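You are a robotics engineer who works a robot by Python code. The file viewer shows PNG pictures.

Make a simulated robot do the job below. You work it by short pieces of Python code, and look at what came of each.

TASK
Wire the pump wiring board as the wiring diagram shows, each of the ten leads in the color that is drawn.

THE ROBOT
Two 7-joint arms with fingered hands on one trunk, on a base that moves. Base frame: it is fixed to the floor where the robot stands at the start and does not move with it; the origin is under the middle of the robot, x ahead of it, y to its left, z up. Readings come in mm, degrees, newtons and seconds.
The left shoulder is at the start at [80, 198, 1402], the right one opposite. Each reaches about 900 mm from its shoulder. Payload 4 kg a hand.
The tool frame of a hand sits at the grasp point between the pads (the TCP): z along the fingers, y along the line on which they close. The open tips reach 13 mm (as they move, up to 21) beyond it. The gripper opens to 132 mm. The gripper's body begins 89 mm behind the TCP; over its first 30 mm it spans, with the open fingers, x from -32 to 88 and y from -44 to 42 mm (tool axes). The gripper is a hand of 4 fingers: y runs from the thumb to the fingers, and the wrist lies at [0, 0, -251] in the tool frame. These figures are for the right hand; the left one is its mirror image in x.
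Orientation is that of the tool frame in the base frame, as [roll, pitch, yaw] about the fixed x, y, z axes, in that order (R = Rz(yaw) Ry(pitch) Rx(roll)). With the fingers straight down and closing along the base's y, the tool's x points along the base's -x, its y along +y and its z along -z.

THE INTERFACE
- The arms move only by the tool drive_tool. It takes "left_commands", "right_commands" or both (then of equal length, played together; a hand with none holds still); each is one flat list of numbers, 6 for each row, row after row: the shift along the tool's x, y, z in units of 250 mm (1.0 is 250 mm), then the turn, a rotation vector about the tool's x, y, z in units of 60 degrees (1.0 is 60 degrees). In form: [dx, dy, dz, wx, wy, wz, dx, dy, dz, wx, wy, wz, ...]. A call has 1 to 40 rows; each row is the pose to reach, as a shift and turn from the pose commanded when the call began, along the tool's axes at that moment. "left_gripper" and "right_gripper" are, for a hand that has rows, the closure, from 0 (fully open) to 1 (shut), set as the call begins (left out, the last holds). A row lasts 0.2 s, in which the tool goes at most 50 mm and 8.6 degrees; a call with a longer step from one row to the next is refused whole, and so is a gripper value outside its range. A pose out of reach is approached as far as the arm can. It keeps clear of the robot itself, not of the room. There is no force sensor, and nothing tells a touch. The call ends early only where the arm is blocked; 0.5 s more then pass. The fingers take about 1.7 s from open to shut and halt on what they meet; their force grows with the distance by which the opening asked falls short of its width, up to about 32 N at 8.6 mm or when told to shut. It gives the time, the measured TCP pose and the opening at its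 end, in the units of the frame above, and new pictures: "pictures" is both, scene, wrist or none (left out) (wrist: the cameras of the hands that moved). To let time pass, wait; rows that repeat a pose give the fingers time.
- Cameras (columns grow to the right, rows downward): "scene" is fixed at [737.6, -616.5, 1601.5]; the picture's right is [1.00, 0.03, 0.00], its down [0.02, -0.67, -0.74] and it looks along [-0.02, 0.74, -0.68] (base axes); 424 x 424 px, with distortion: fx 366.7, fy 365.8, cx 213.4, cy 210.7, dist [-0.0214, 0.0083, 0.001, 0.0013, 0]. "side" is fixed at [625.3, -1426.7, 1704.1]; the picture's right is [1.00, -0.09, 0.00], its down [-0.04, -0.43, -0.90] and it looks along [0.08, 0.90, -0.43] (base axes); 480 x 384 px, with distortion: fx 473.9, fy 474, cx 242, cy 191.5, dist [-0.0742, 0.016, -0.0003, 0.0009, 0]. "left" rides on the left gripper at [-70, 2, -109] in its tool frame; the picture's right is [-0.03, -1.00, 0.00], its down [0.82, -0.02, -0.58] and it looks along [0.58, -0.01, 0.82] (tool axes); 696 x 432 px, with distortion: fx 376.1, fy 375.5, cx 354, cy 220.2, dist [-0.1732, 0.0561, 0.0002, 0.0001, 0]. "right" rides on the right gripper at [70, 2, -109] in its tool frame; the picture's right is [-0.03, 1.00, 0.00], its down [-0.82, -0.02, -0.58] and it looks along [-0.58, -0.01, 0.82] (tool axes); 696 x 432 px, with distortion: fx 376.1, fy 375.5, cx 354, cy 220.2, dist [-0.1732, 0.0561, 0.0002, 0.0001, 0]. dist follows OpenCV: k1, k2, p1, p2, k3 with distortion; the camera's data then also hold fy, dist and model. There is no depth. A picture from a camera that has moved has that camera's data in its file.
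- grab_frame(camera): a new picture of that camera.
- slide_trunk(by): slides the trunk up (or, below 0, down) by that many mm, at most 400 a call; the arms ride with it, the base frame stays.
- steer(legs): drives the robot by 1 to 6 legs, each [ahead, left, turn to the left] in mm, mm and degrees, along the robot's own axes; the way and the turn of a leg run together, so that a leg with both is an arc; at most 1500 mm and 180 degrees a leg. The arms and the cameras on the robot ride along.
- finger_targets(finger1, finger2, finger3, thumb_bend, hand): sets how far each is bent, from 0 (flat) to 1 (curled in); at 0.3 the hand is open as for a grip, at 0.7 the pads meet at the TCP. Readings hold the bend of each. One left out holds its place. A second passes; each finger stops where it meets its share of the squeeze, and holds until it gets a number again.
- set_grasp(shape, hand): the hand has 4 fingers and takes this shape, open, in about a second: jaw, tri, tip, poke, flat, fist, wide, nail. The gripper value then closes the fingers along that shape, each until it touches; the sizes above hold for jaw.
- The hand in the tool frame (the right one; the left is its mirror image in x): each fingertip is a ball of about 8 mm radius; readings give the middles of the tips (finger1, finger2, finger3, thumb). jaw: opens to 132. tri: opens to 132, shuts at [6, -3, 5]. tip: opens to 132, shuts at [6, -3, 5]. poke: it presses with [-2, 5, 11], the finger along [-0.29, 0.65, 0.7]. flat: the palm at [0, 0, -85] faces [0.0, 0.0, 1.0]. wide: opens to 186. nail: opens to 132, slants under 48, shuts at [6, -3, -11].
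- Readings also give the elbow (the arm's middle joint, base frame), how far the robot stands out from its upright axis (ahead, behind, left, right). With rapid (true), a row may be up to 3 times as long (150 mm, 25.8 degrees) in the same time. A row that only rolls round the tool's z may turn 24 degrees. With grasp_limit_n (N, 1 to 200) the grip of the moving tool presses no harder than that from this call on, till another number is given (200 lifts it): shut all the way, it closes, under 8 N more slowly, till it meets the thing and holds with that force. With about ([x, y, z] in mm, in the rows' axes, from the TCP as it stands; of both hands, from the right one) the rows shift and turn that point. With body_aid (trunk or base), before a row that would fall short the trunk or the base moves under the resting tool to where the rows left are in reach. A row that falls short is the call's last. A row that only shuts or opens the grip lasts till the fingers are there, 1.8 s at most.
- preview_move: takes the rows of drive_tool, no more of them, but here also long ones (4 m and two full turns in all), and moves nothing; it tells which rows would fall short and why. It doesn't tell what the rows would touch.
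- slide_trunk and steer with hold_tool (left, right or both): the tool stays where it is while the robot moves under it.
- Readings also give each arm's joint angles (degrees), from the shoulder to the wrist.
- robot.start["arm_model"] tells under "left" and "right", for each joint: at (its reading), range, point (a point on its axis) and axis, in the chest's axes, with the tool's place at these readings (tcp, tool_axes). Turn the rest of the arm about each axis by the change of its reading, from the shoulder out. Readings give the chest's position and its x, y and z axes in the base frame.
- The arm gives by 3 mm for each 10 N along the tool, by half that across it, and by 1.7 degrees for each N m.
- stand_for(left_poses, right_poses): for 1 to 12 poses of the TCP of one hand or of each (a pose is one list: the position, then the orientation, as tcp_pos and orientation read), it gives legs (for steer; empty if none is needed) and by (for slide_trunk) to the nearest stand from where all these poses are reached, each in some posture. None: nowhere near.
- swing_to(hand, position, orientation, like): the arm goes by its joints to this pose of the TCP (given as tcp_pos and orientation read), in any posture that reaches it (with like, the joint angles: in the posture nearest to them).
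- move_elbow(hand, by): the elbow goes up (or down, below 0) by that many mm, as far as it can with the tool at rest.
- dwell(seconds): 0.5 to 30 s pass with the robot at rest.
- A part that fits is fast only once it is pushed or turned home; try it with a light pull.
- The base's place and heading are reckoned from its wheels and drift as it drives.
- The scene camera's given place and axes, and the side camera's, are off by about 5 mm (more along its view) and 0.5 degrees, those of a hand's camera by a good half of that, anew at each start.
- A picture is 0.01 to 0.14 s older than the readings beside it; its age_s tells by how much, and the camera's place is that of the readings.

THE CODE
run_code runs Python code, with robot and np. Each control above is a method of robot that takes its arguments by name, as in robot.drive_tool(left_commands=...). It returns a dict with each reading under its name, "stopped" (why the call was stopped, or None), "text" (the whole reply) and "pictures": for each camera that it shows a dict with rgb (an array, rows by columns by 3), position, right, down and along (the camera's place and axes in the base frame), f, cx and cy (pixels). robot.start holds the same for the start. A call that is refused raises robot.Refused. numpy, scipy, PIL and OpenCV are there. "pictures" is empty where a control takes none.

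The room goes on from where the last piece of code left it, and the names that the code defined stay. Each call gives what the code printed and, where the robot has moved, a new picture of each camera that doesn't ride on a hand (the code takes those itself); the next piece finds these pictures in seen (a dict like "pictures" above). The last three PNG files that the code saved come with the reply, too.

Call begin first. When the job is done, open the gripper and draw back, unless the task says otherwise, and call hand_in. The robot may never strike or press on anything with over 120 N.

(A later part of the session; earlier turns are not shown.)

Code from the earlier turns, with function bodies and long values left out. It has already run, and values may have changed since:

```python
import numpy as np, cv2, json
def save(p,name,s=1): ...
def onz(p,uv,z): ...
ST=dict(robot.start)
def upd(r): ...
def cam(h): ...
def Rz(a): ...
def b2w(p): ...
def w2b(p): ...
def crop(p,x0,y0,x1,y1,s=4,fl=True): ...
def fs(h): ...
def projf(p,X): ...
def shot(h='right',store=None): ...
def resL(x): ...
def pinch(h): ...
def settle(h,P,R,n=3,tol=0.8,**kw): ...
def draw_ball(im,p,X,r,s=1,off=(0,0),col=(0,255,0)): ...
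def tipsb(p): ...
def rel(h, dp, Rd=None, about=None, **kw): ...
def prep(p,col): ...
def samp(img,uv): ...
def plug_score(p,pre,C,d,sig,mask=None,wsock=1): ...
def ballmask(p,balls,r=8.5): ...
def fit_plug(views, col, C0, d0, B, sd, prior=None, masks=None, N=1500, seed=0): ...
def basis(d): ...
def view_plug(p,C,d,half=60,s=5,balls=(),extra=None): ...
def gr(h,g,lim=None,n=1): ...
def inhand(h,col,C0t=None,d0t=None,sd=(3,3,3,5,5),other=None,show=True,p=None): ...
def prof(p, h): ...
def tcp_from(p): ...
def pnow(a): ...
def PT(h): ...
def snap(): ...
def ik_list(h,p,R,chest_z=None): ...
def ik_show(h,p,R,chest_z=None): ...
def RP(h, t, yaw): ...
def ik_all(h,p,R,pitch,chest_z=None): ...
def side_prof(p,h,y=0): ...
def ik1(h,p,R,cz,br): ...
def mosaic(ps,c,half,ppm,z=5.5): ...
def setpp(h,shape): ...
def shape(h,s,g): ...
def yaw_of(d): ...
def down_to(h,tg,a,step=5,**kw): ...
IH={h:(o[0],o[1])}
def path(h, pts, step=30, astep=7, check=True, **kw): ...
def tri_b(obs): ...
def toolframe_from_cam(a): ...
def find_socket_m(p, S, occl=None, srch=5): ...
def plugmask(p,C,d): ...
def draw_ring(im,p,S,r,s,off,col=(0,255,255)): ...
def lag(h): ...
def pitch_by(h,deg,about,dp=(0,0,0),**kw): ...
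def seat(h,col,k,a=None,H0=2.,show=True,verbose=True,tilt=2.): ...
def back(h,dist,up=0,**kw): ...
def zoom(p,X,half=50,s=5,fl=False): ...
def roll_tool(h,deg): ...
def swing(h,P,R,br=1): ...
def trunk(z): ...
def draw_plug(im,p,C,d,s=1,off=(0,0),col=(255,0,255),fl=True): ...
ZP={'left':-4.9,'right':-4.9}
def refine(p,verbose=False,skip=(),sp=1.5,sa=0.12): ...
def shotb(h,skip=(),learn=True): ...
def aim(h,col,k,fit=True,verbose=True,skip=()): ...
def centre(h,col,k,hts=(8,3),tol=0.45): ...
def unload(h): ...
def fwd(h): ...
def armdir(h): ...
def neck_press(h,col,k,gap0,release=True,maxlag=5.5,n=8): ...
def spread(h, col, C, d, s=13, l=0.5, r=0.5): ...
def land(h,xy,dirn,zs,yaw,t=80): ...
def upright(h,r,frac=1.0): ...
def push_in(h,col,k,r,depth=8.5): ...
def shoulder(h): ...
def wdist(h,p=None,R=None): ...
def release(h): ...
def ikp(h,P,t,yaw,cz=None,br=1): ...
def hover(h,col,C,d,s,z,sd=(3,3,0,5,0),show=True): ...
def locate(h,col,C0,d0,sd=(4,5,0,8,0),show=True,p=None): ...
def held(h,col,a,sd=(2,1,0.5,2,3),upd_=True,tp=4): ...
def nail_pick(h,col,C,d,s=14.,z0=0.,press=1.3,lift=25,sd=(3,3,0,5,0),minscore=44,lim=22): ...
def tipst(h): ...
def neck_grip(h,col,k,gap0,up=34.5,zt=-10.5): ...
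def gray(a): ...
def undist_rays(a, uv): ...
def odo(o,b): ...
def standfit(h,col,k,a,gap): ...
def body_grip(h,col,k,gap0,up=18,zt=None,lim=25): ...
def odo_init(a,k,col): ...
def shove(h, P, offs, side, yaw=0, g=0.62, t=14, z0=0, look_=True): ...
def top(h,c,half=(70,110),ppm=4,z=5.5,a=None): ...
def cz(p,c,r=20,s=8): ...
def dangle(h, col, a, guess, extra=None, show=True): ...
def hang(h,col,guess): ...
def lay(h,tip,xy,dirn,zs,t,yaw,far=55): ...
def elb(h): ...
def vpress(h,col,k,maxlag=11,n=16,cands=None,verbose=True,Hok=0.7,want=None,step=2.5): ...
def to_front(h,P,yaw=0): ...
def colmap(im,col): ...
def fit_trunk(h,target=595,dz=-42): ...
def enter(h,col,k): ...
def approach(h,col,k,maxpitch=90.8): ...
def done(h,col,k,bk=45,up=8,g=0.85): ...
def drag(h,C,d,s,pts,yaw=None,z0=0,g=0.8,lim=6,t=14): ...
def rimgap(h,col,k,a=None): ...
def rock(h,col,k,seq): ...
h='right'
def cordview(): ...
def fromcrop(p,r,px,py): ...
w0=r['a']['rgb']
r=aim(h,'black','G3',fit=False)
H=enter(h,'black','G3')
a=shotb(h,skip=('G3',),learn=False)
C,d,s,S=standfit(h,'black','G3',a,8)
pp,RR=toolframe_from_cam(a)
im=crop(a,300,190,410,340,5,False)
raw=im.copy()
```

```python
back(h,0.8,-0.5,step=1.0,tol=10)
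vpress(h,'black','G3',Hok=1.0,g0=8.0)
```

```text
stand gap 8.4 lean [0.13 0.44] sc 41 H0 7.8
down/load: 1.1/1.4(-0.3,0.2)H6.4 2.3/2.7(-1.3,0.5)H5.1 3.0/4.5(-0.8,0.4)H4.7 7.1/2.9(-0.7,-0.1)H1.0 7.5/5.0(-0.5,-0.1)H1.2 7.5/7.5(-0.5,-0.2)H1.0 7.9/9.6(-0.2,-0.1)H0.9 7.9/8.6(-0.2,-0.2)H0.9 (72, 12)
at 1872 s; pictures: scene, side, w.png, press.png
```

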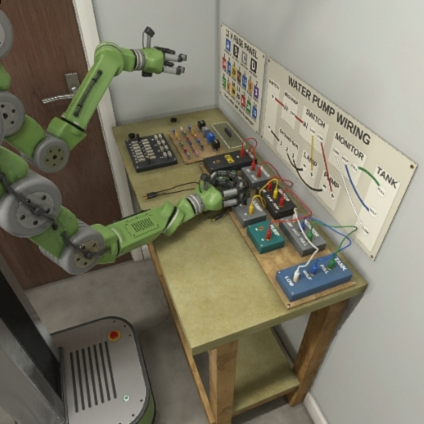

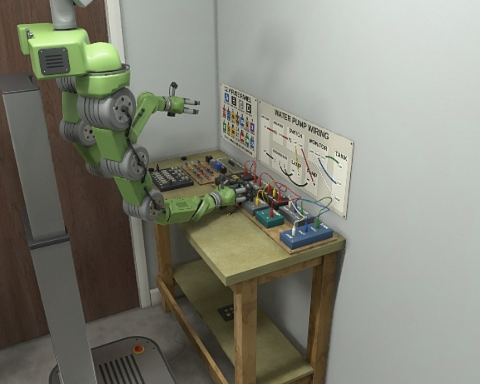

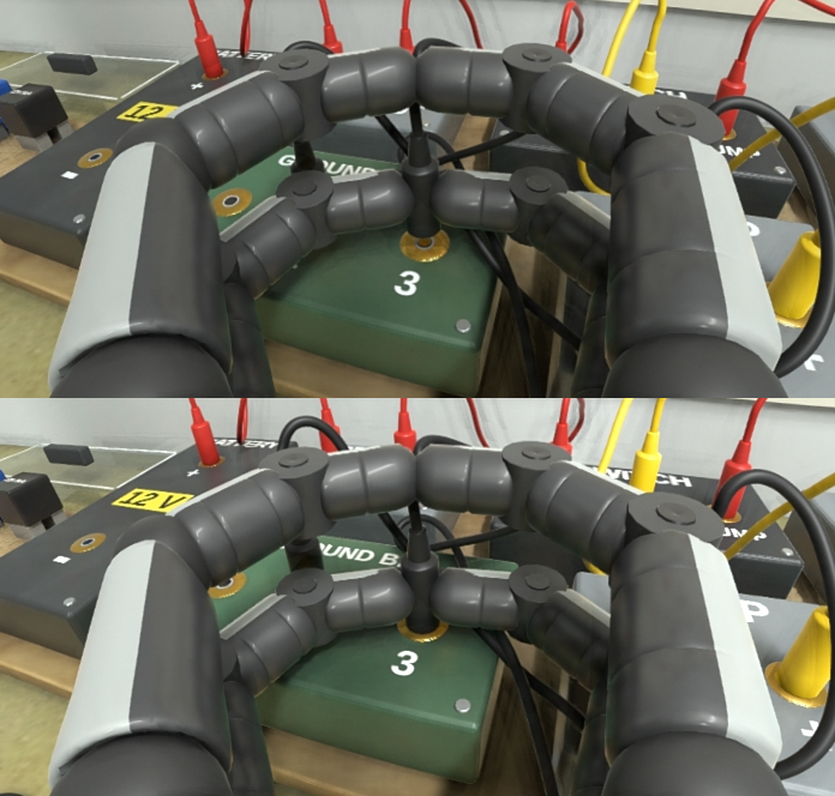

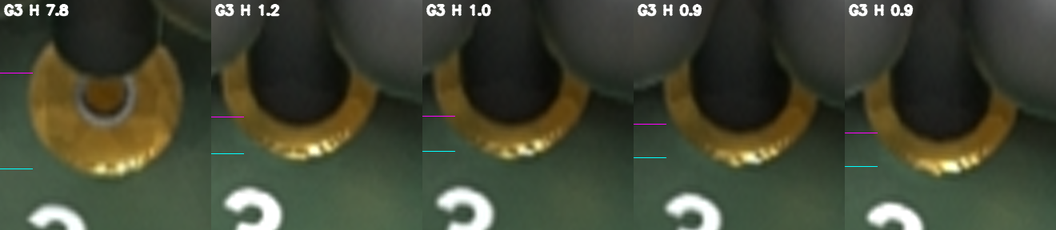

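```python
a=done(h,'black','G3',bk=55,up=10,g=0.87); save(a['rgb'],'w.png',1.4); print(rimgap(h,'black','G2',a)[0])
```

```text
G3 after release H 0.2, from afar 0.9
0.8549893152180116
at 1876 s; pictures: scene, side, g.png, w.png
```

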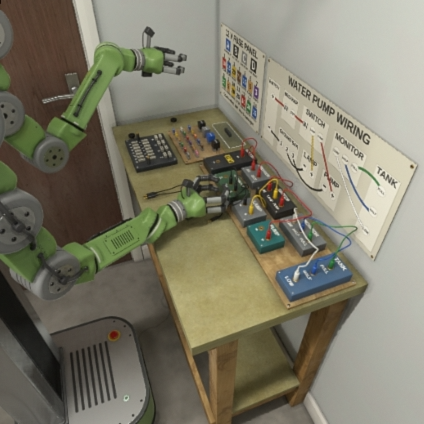

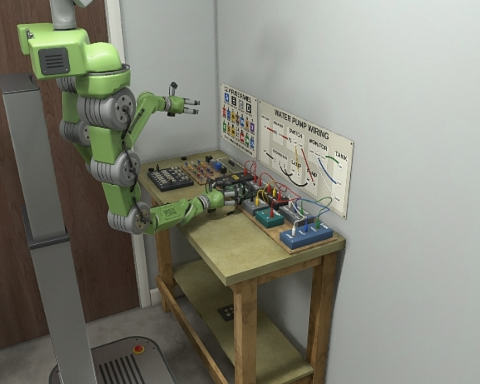

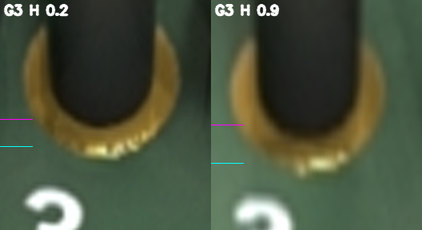

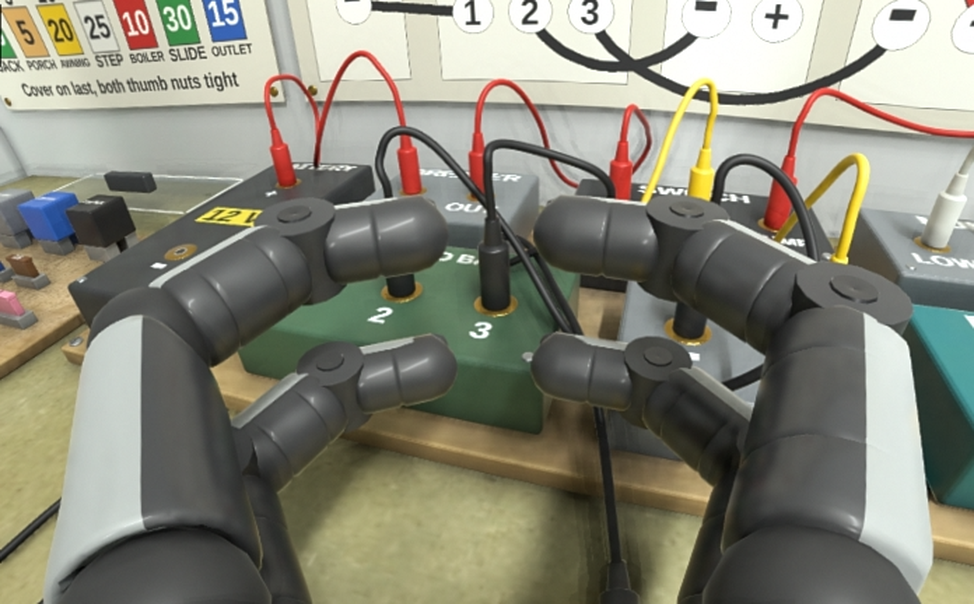

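```python
back(h,20,10,step=12)
ok=path(h,[((170,370,160),80,5),((160,350,170),45,-10)],step=25); a=shot(h); save(a['rgb'],'w0.png',1.4)
ok=ok and path(h,[((140,340,110),20,0)],step=25)
a=top(h,(190,340),half=(80,110),ppm=4.5); save(a['rgb'],'w.png',1.4); print(ok,ST[h+'_joint angles'])
```

```text
True [-31.8, -1.4, 32.0, 85.7, 127.5, 122.2, -104.0]
at 1880 s; pictures: scene, side, w0.png, top.png, w.png
```

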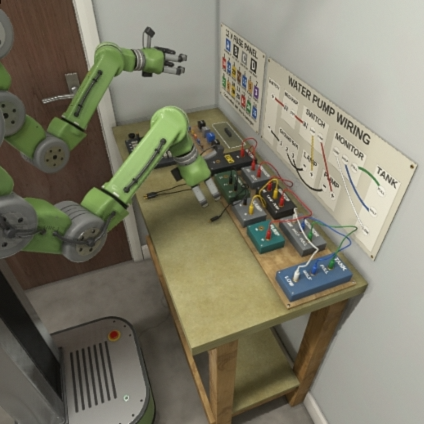

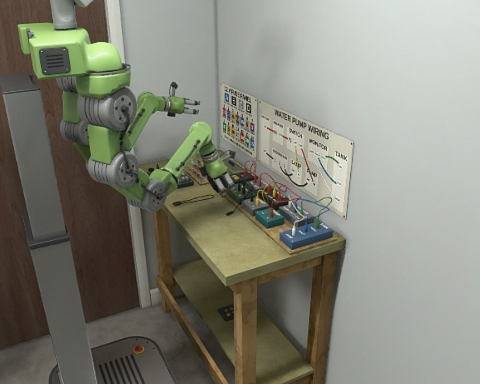

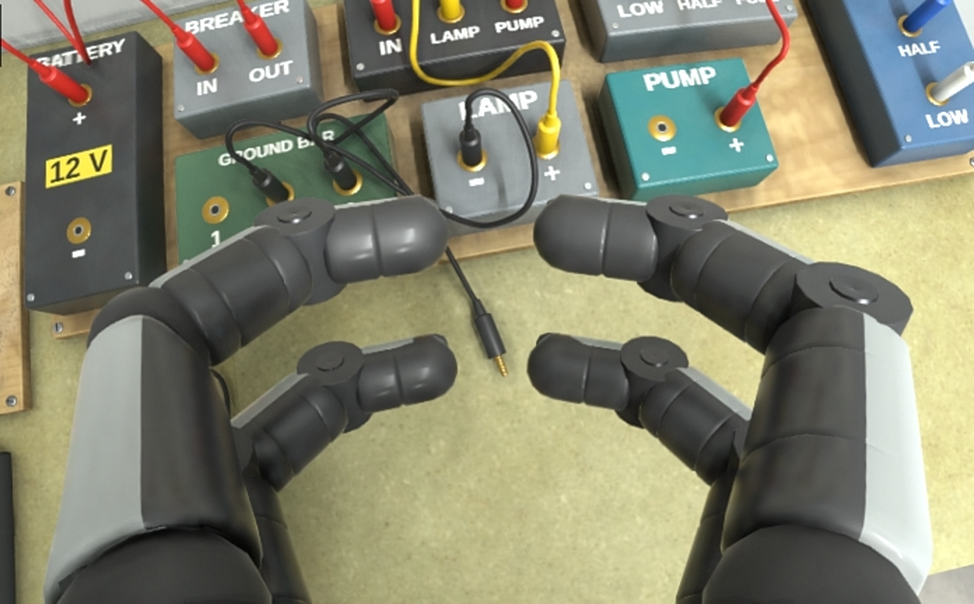

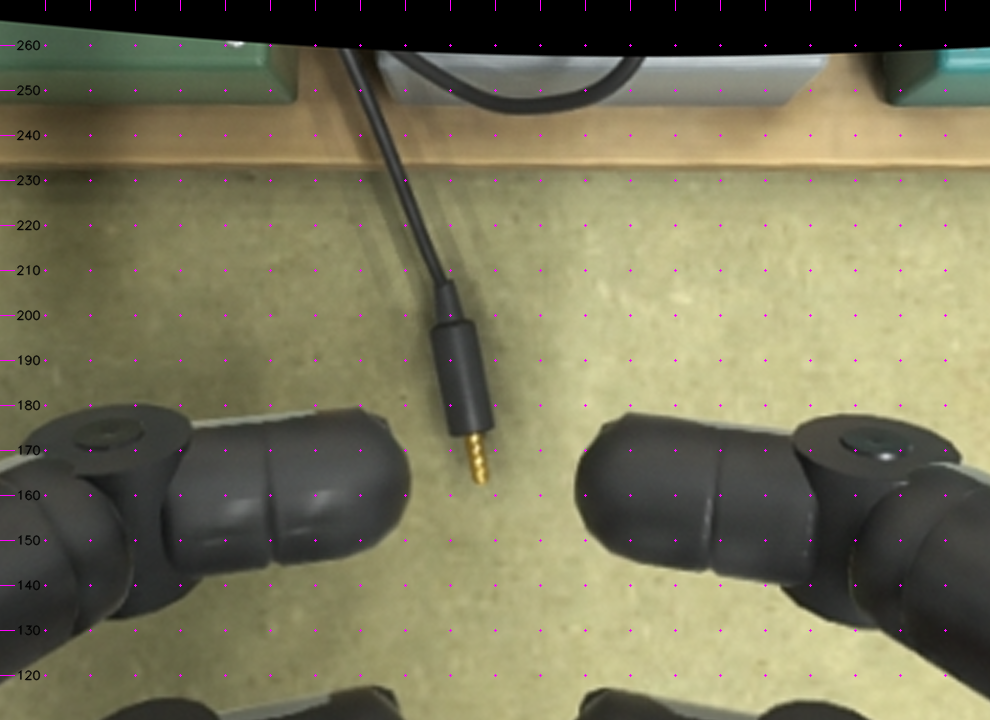

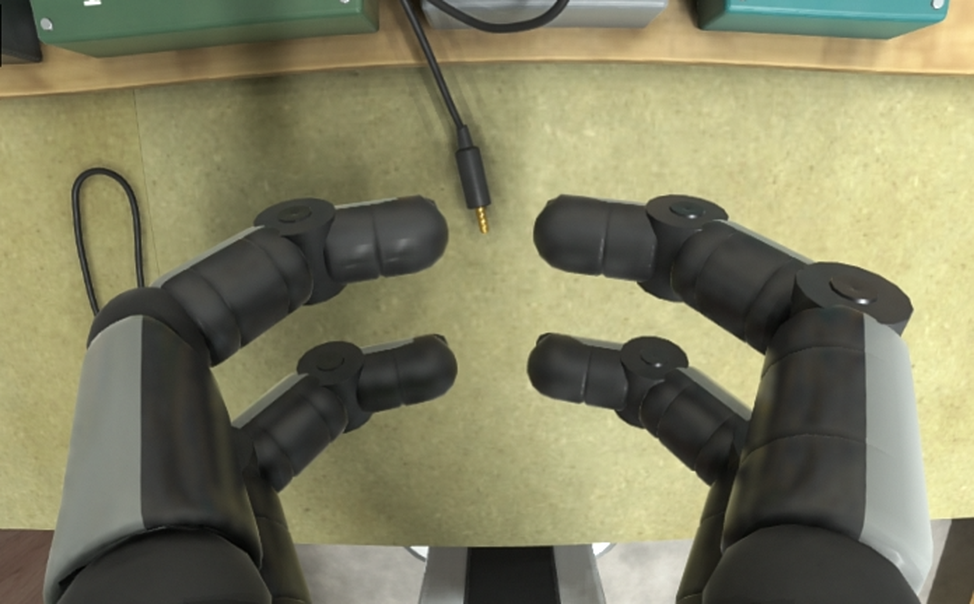

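```python
ok=path(h,[((205,385,150),42,-5)],step=25); a=shot(h); ims=[cz(a,np.ravel(projf(a,b2w((290,395,60)))),90,4)]
ok=path(h,[((215,440,150),50,-25)],step=25); a=shot(h); ims.append(cz(a,np.ravel(projf(a,b2w((290,395,60)))),90,4))
save(np.hstack(ims),'z2.png'); print(ST[h+'_joint angles'])
```

```text
[-50.0, 21.9, 18.2, 65.5, 98.6, 106.9, -55.5]
at 1883 s; pictures: scene, side, z2.png
```

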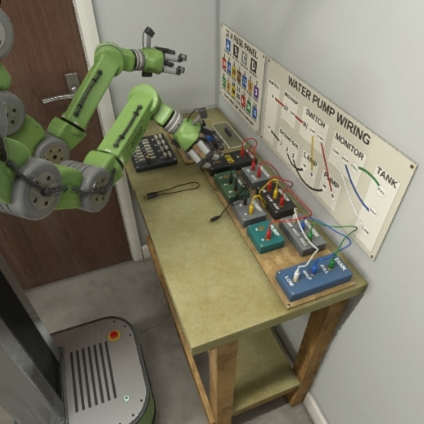

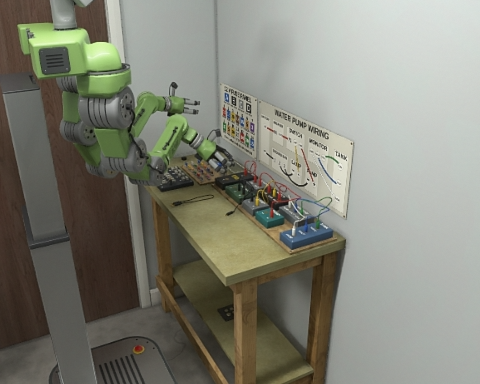

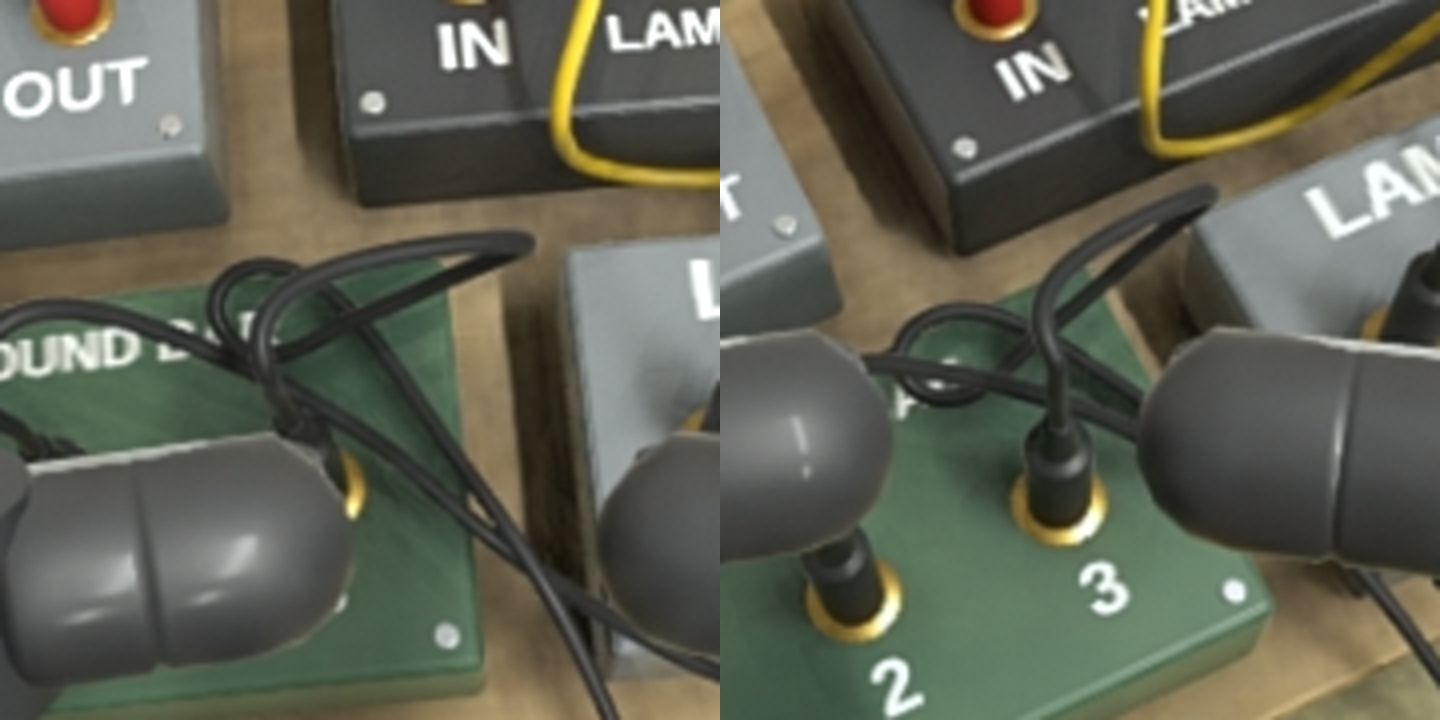

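```python
ok=path(h,[((170,360,110),26,5)],step=25)
e=drag(h,(174,344.8),(-0.98,-0.19),12,[(165,338,16),(146,325,22)],yaw=11,g=0.84,t=24)
a=top(h,(150,325),half=(60,90),ppm=5.5,a=e); print(ST[h+'_joint angles'])
```

```text
[-26.1, -7.1, 28.0, 91.5, 144.8, 107.1, -121.3]
at 1897 s; pictures: scene, side, drag.png, top.png
```

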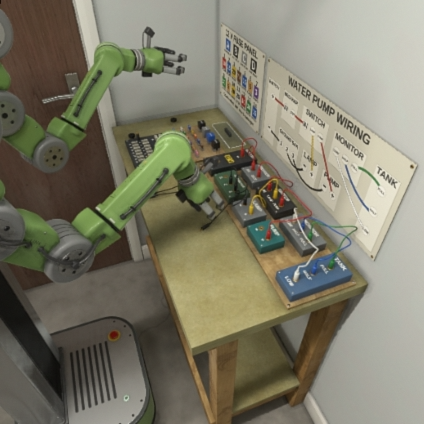

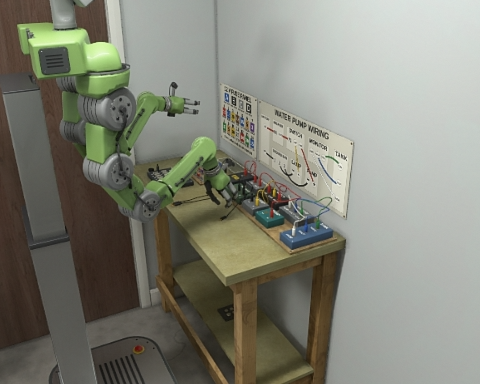

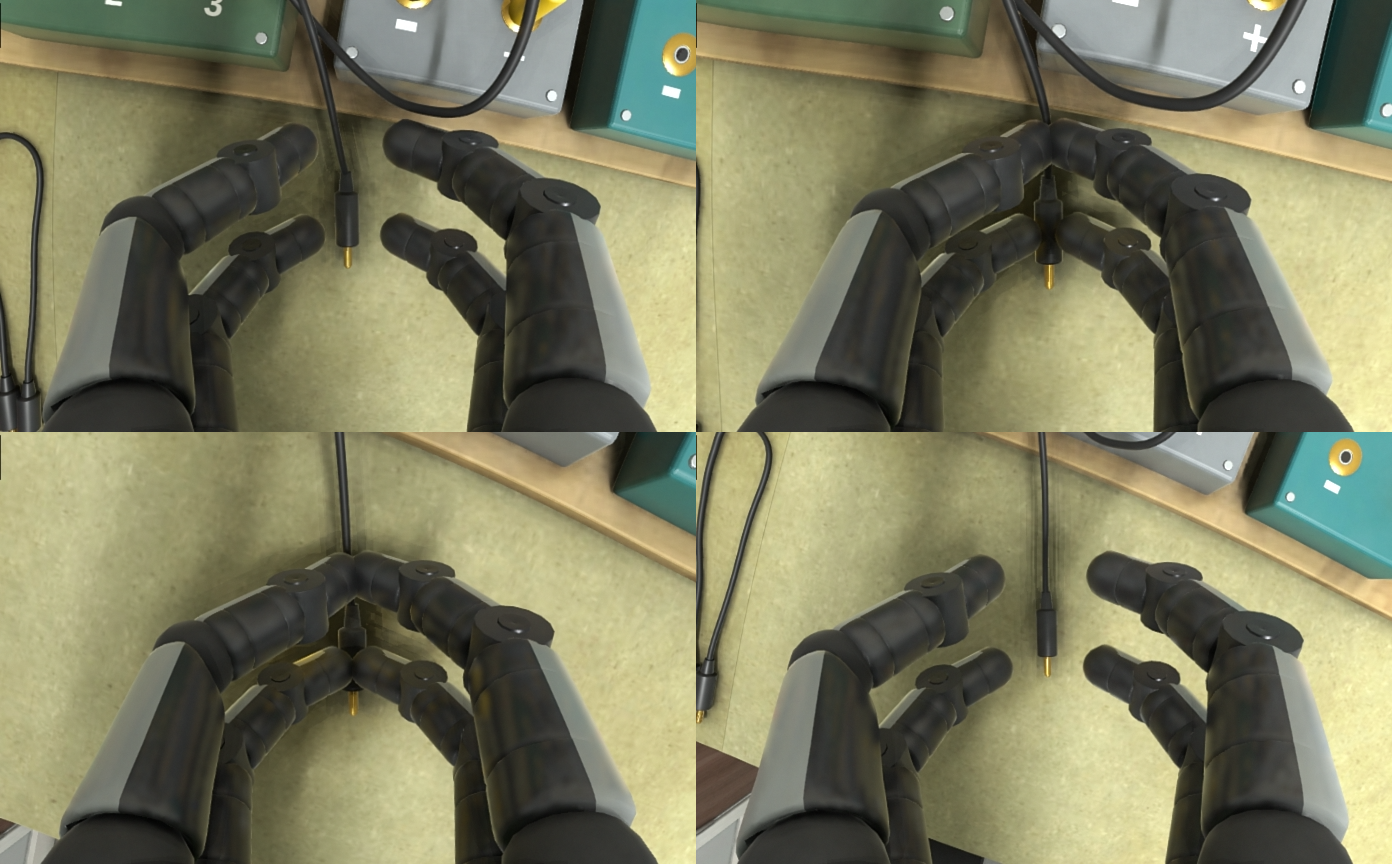

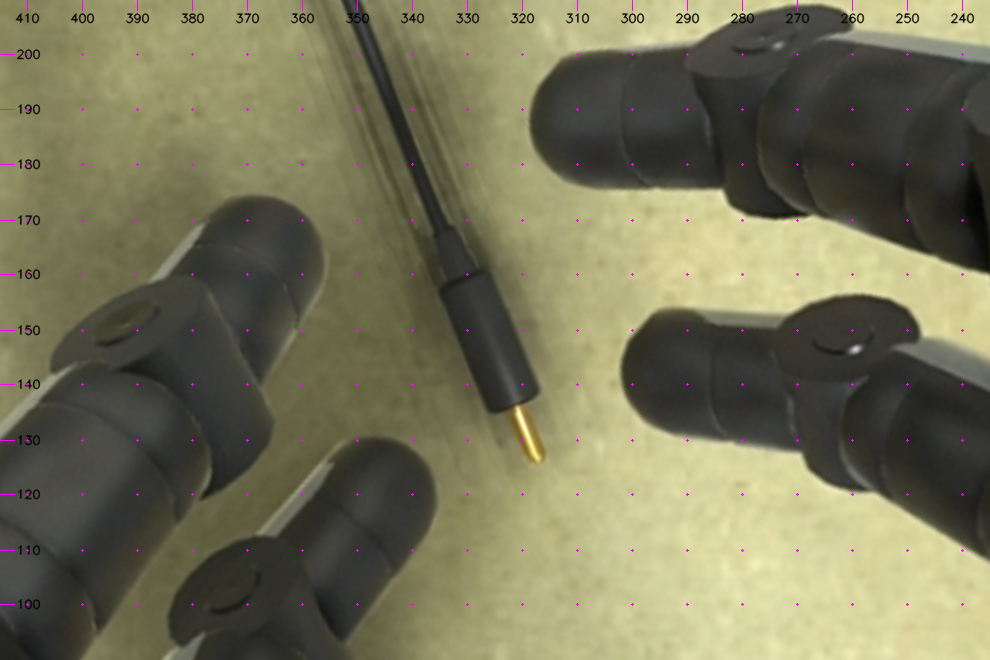

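```python
shape(h,'nail',0.85)
nail_pick(h,'black',(137,321.5,0),(-0.92,-0.39,0),s=16.5,minscore=28); print(ST[h+'_joint angles'])
```

```text
plug [138.45 323.86   5.5 ] yaw 23 score 39.3
down [153.84 330.01   9.63] target [153.68 330.22   8.5 ]
[0.75, 0.73, 0.73, 0.6] [[17.6, 5.6, -10.5], [-18.0, 11.1, -11.7], [-18.4, -11.0, -11.3], [17.7, -9.2, -10.4]] 2.2
held [-36.35   0.95  -4.13] [1.42 2.51] score 46
[-25.7, 15.4, 23.6, 60.1, 137.5, 123.2, -130.5]
at 1907 s; pictures: scene, side, loc.png
```

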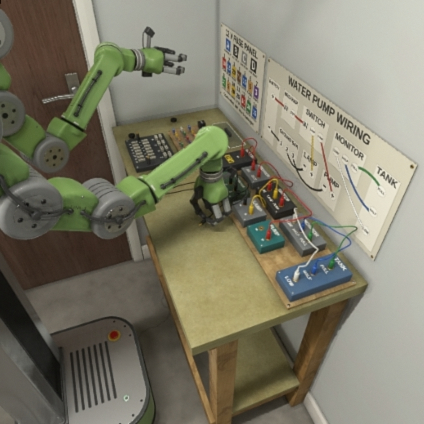

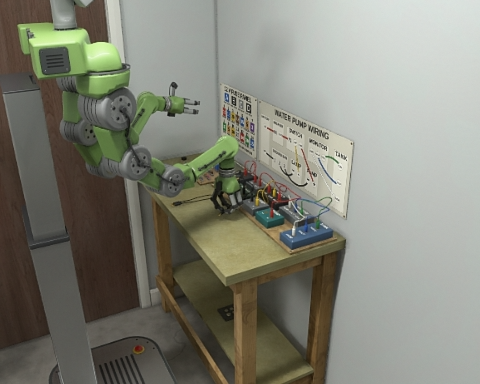

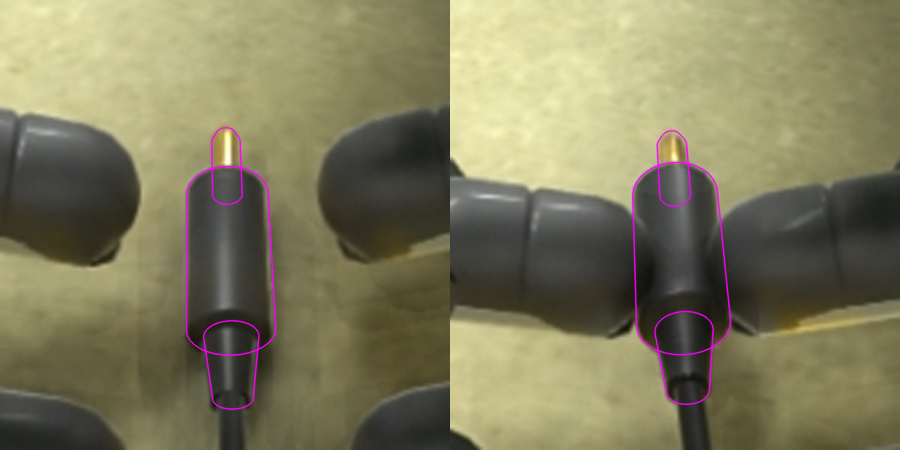

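```python
ok=path(h,[((165,325,75),25,8),((190,300,105),62,-8),((225,275,108),86,-14)],step=14); print(ok,ST[h+'_joint angles'],elb(h),wdist(h),ST['chest position'])
a=shot(h); save(a['rgb'],'w.png',1.4)
s1=cam('scene'); save(cv2.resize(s1['rgb'][150:260,190:300],None,fx=7,fy=7,interpolation=cv2.INTER_CUBIC),'z2.png')
```

```text
True [-38.1, -3.5, 4.5, 84.9, 75.1, 60.0, -13.4] [-250.59  147.76  200.2 ] 513.8514137074297 [232.9, -66.1, 1384.1]
at 1911 s; pictures: scene, side, w.png, z2.png
```

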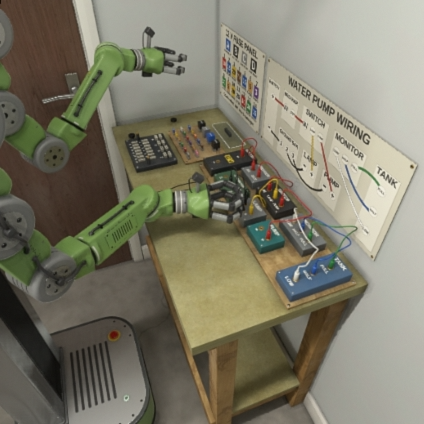

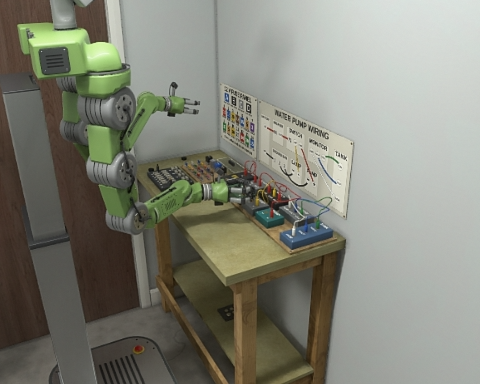

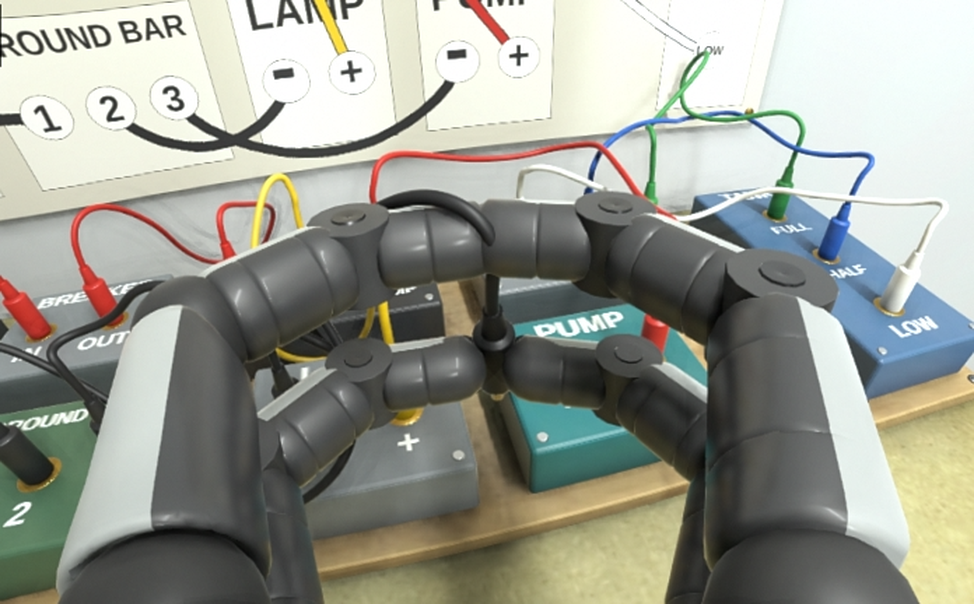

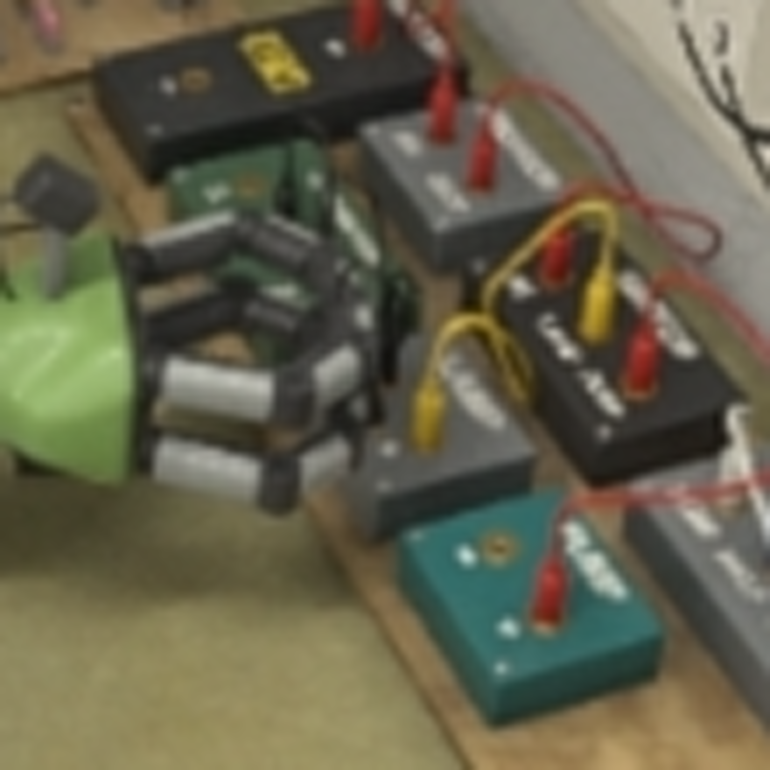

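```python
IH[h]=(np.array([-34.5,0.6,2.5]),np.array([-0.91,0.02,0.41]))
a=shot(h); C,d,s,Ct,dt=held(h,'black',a,sd=(3,1,3,3,10),tp=15); print(Ct,np.degrees(np.arcsin(dt[1:])),s); fs(h)
im=crop(a,305,170,405,320,5,False); raw=im.copy(); draw_plug(im,a,C,d,5,(305,170),fl=False); save(np.hstack([im,raw]),'aim.png')
```

```text
[-29.17   2.83   2.76] [ 5.29 31.92] 37.53262622108394
[0.77, 0.74, 0.74, 0.87] [[18.1, 3.3, -11.9], [-18.5, 9.4, -10.9], [-18.2, -10.4, -10.8], [18.2, -5.5, -12.4]] 0.2
at 1911 s; pictures: aim.png
```

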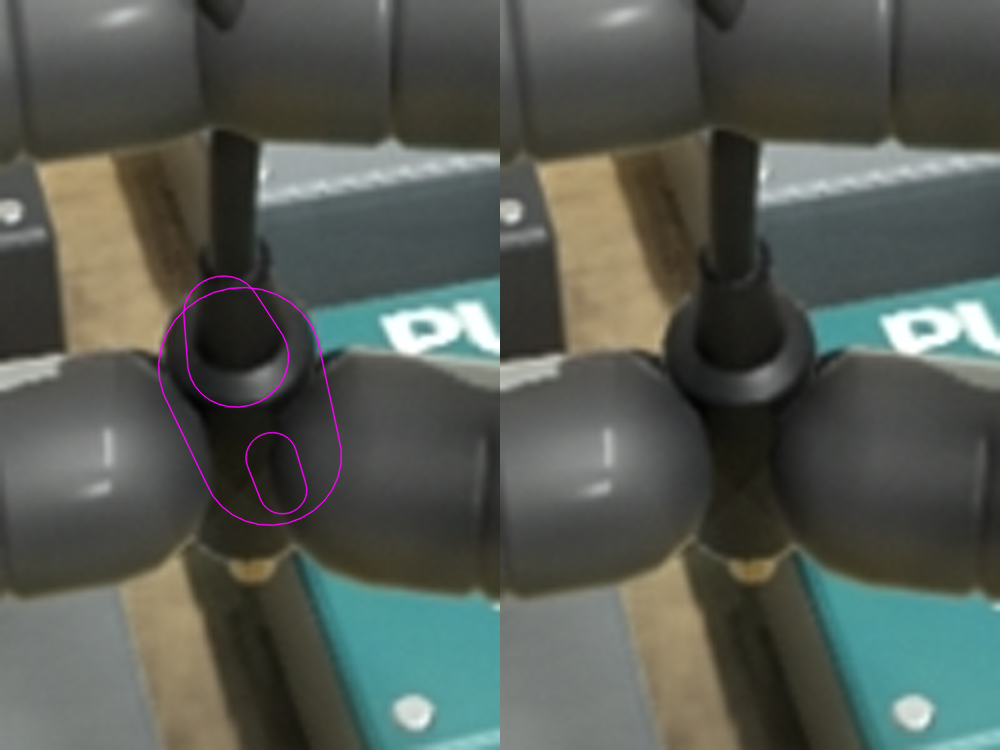

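```python
a=shot(h); pp,RR=toolframe_from_cam(a); ims=[]
for s_,t_,zp in [(17,18,-5),(17,22,-5),(18,18,-3)]:
    dt=np.array([-np.cos(np.radians(t_)),0.01,np.sin(np.radians(t_))]); Ct=np.array([-18,0.3,zp])+s_*dt
    im=crop(a,320,195,390,305,5,False); draw_plug(im,a,pp+RR@Ct,RR@dt,5,(320,195),fl=False); ims.append(im)
save(np.hstack(ims+[crop(a,320,195,390,305,5,False)]),'aim.png')
# front top edge of the pump box
print([np.round(w2b(onz(a,np.array(q)/1.4,890)),1) for q in [(531,459),(660,433)]])
```

```text
[array([242.4, 256.9,  40. ]), array([239.9, 206.4,  40. ])]
at 1911 s; pictures: aim.png
```

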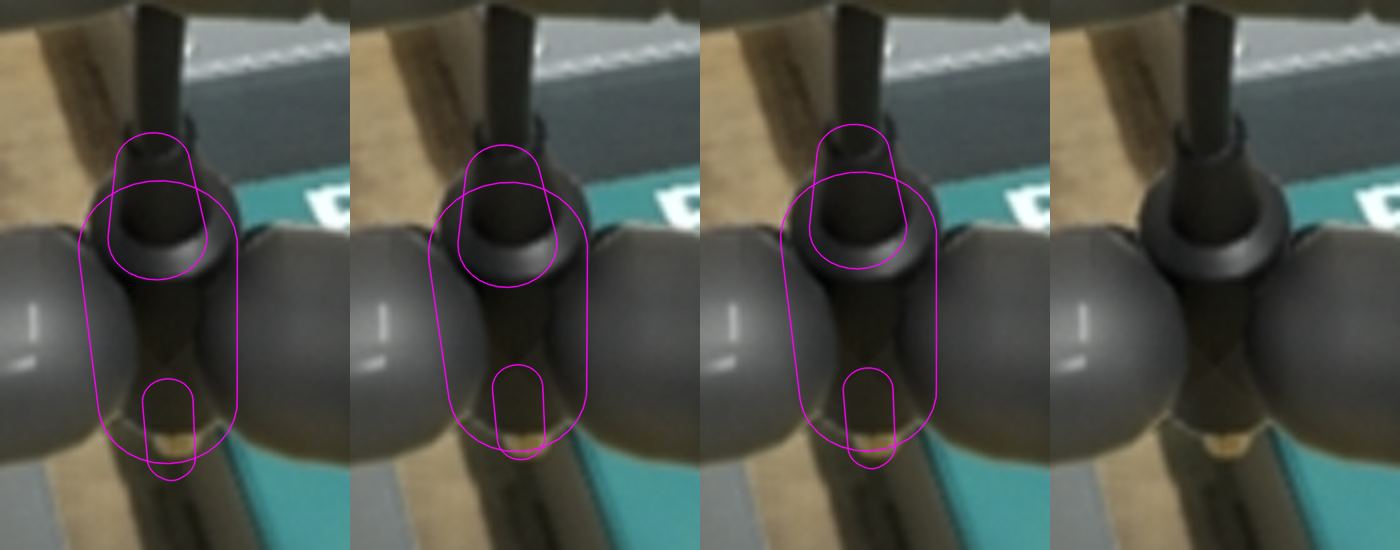

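```python
def circ(Ct,dt,s,r):
    e1=np.cross(dt,[0,1,0]); e1/=np.linalg.norm(e1); e2=np.cross(dt,e1); th=np.linspace(0,2*np.pi,72)
    P=Ct-s*dt+r*(np.cos(th)[:,None]*e1+np.sin(th)[:,None]*e2); uv=np.array(projf(a,b2w(pp+P@RR.T))).reshape(-1,2); return (uv+0.5-[320,195])*5
for s_,t_,zp in [(18,18,-3),(18,21,-1),(19,20,0),(17,22,-2)]:
    dt=np.array([-np.cos(np.radians(t_)),0.01,np.sin(np.radians(t_))]); Ct=np.array([-18,0.3,zp])+s_*dt
    for nm,(s,r) in dict(top=(24,5.5),face=(0,5.5),neck=(33,2.5),pin=(-11,1.6)).items():
        c=circ(Ct,dt,s,r); print(nm,np.round(c.min(0)),np.round(c.max(0)),end=' | ')
    print()
```

```text
top [ 79. 160.] [237. 291.] | face [100. 331.] [237. 451.] | neck [115. 118.] [191. 179.] | pin [153. 435.] [191. 469.] | 
top [ 80. 145.] [236. 278.] | face [100. 303.] [236. 424.] | neck [116. 109.] [191. 172.] | pin [153. 403.] [190. 436.] | 
top [ 82. 144.] [235. 274.] | face [101. 305.] [235. 424.] | neck [117. 106.] [191. 168.] | pin [154. 405.] [190. 438.] | 
top [ 79. 146.] [236. 283.] | face [ 99. 301.] [236. 425.] | neck [115. 112.] [191. 177.] | pin [153. 400.] [190. 435.] |
at 1911 s; pictures: none, as the robot has not moved
```

```python
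t_=18; dt=np.array([-np.cos(np.radians(t_)),0.0,np.sin(np.radians(t_))]); IH[h]=(np.array([-18,0.8,-1.5])+18.5*dt,dt)
ok=path(h,[((221,246,85),89,-14)],step=10)
def tipnow():
    a=shotb(h,learn=False); pp,RR=toolframe_from_cam(a); return pp+RR@(IH[h][0]+12*IH[h][1]),a
T,a=tipnow(); print(T); rel(h,np.array([234,243,34.5])-T,step=6); T,a=tipnow(); print(T,lag(h))
ims=[crop(a,305,190,405,340,3,False)]; f=Rz(-14)[:,0]
for k in range(4):
    rel(h,f*4,step=2); a=shot(h); ims.append(crop(a,305,190,405,340,3,False))
save(np.hstack(ims),'aim.png'); save(a['rgb'],'w.png',1.3); print(lag(h),pinch(h)); fs(h)
```

```text
[238.35 240.87  55.62]
[233.73 242.72  34.63] (array([ 0.4 , -0.69,  0.65]), array([-0.05, -0.3 , -0.1 ]))
(array([-0.46, -0.37,  0.03]), array([-0.02,  0.11, -0.1 ])) [231.71 243.88  63.91]
[0.77, 0.74, 0.74, 0.87] [[18.1, 2.5, -12.5], [-17.7, 9.5, -11.7], [-18.2, -10.4, -10.8], [18.2, -5.5, -12.4]] 0.2
at 1916 s; pictures: scene, side, aim.png, w.png
```

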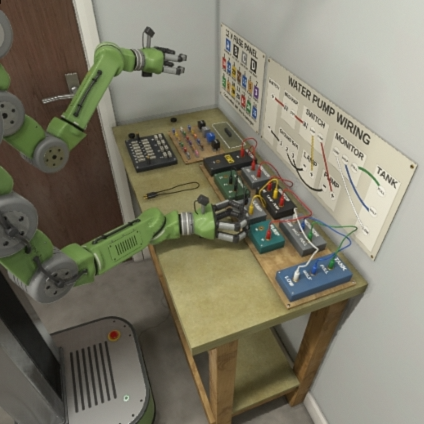

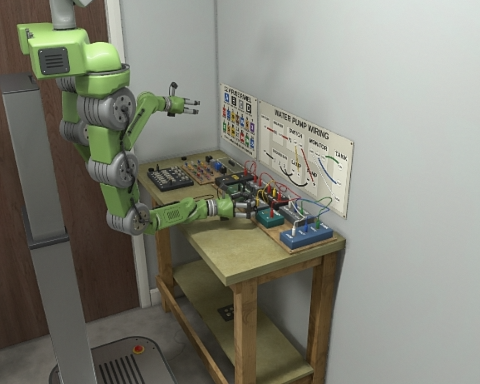

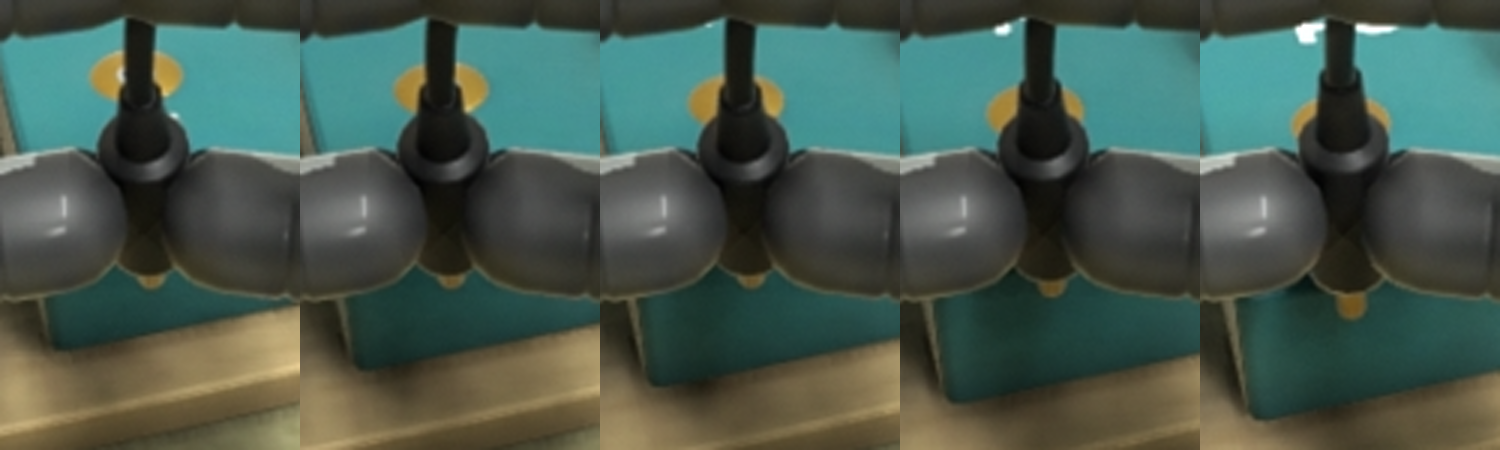

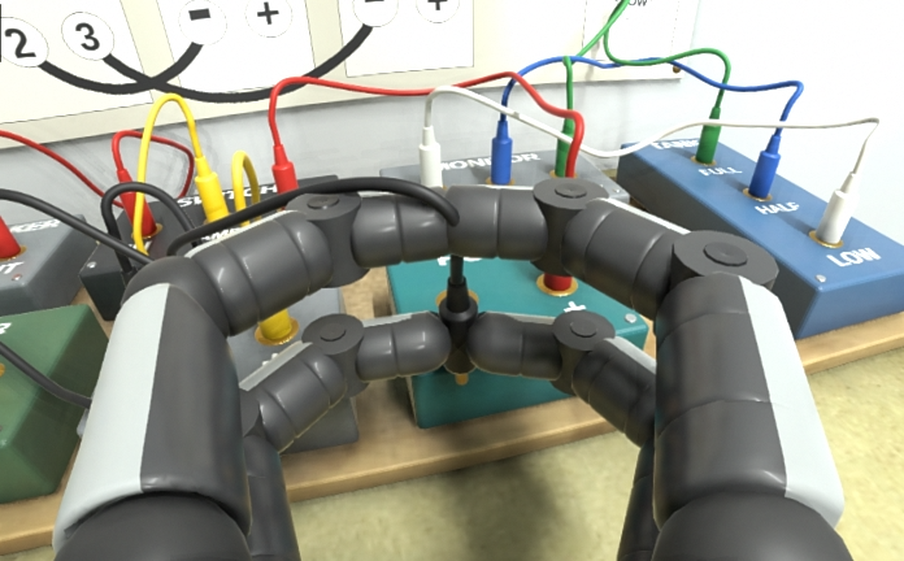

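```python
ims=[]
for k in range(3):
    rel(h,f*2.4,step=1.2); a=shot(h); ims.append(crop(a,305,190,405,340,3,False))
print(lag(h)); rel(h,-f*8,step=2); upd(robot.dwell(seconds=0.5)); a=shot(h); ims.append(crop(a,305,190,405,340,3,False))
save(np.hstack(ims),'aim.png'); fs(h)
```

```text
(array([-0.18, -0.88, -1.85]), array([-0.02,  0.21,  0.  ]))
[0.77, 0.74, 0.74, 0.86] [[18.0, 2.5, -12.0], [-17.7, 9.5, -11.7], [-18.2, -10.4, -10.8], [18.2, -5.5, -12.4]] 0.2
at 1920 s; pictures: scene, side, aim.png
```

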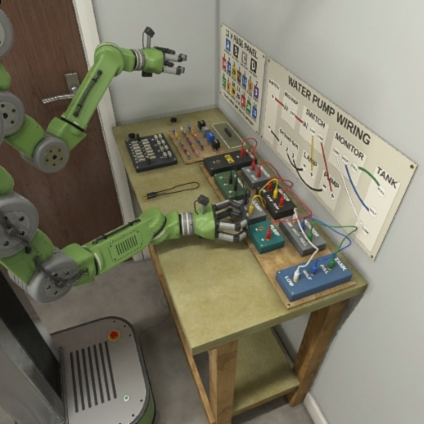

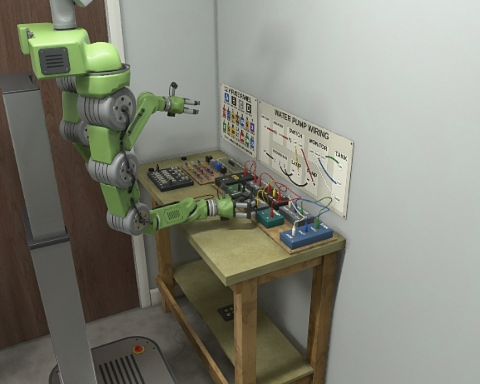

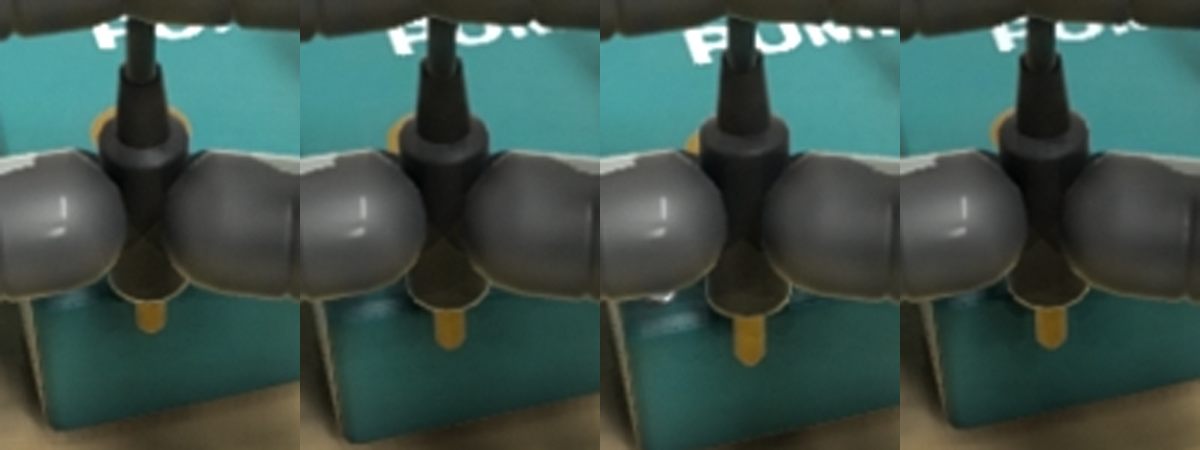

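```python
rel(h,-f*4+[0,0,0],step=3); rel(h,[0,0,20],step=6); upd(robot.dwell(seconds=0.5))
a=shot(h); pp,RR=toolframe_from_cam(a); ims=[]
for zp in [-4.9,-3,-1.5]:
    ZP[h]=zp; IH[h]=(np.array([-36.5,0.7,zp]),np.array([-1,0,0.]))
    C,d,s,Ct,dt=held(h,'black',a,sd=(2,1,1,2,5),tp=8); print(zp,Ct,np.degrees(dt[1:]),s)
    im=crop(a,320,195,390,325,5,False); draw_plug(im,a,C,d,5,(320,195),fl=False); ims.append(im)
ZP[h]=-4.9
save(np.hstack(ims+[crop(a,320,195,390,325,5,False)]),'aim.png'); save(a['rgb'],'w.png',1.3)
```

```text
-4.9 [-32.6    0.93  -5.31] [ 0.46 -1.84] 49.790985342919036
-3 [-34.     0.91  -3.84] [ 0.46 -3.12] 51.19248528969672
-1.5 [-35.07   0.89  -2.79] [ 0.51 -4.38] 51.663805143996385
at 1923 s; pictures: scene, side, aim.png, w.png
```

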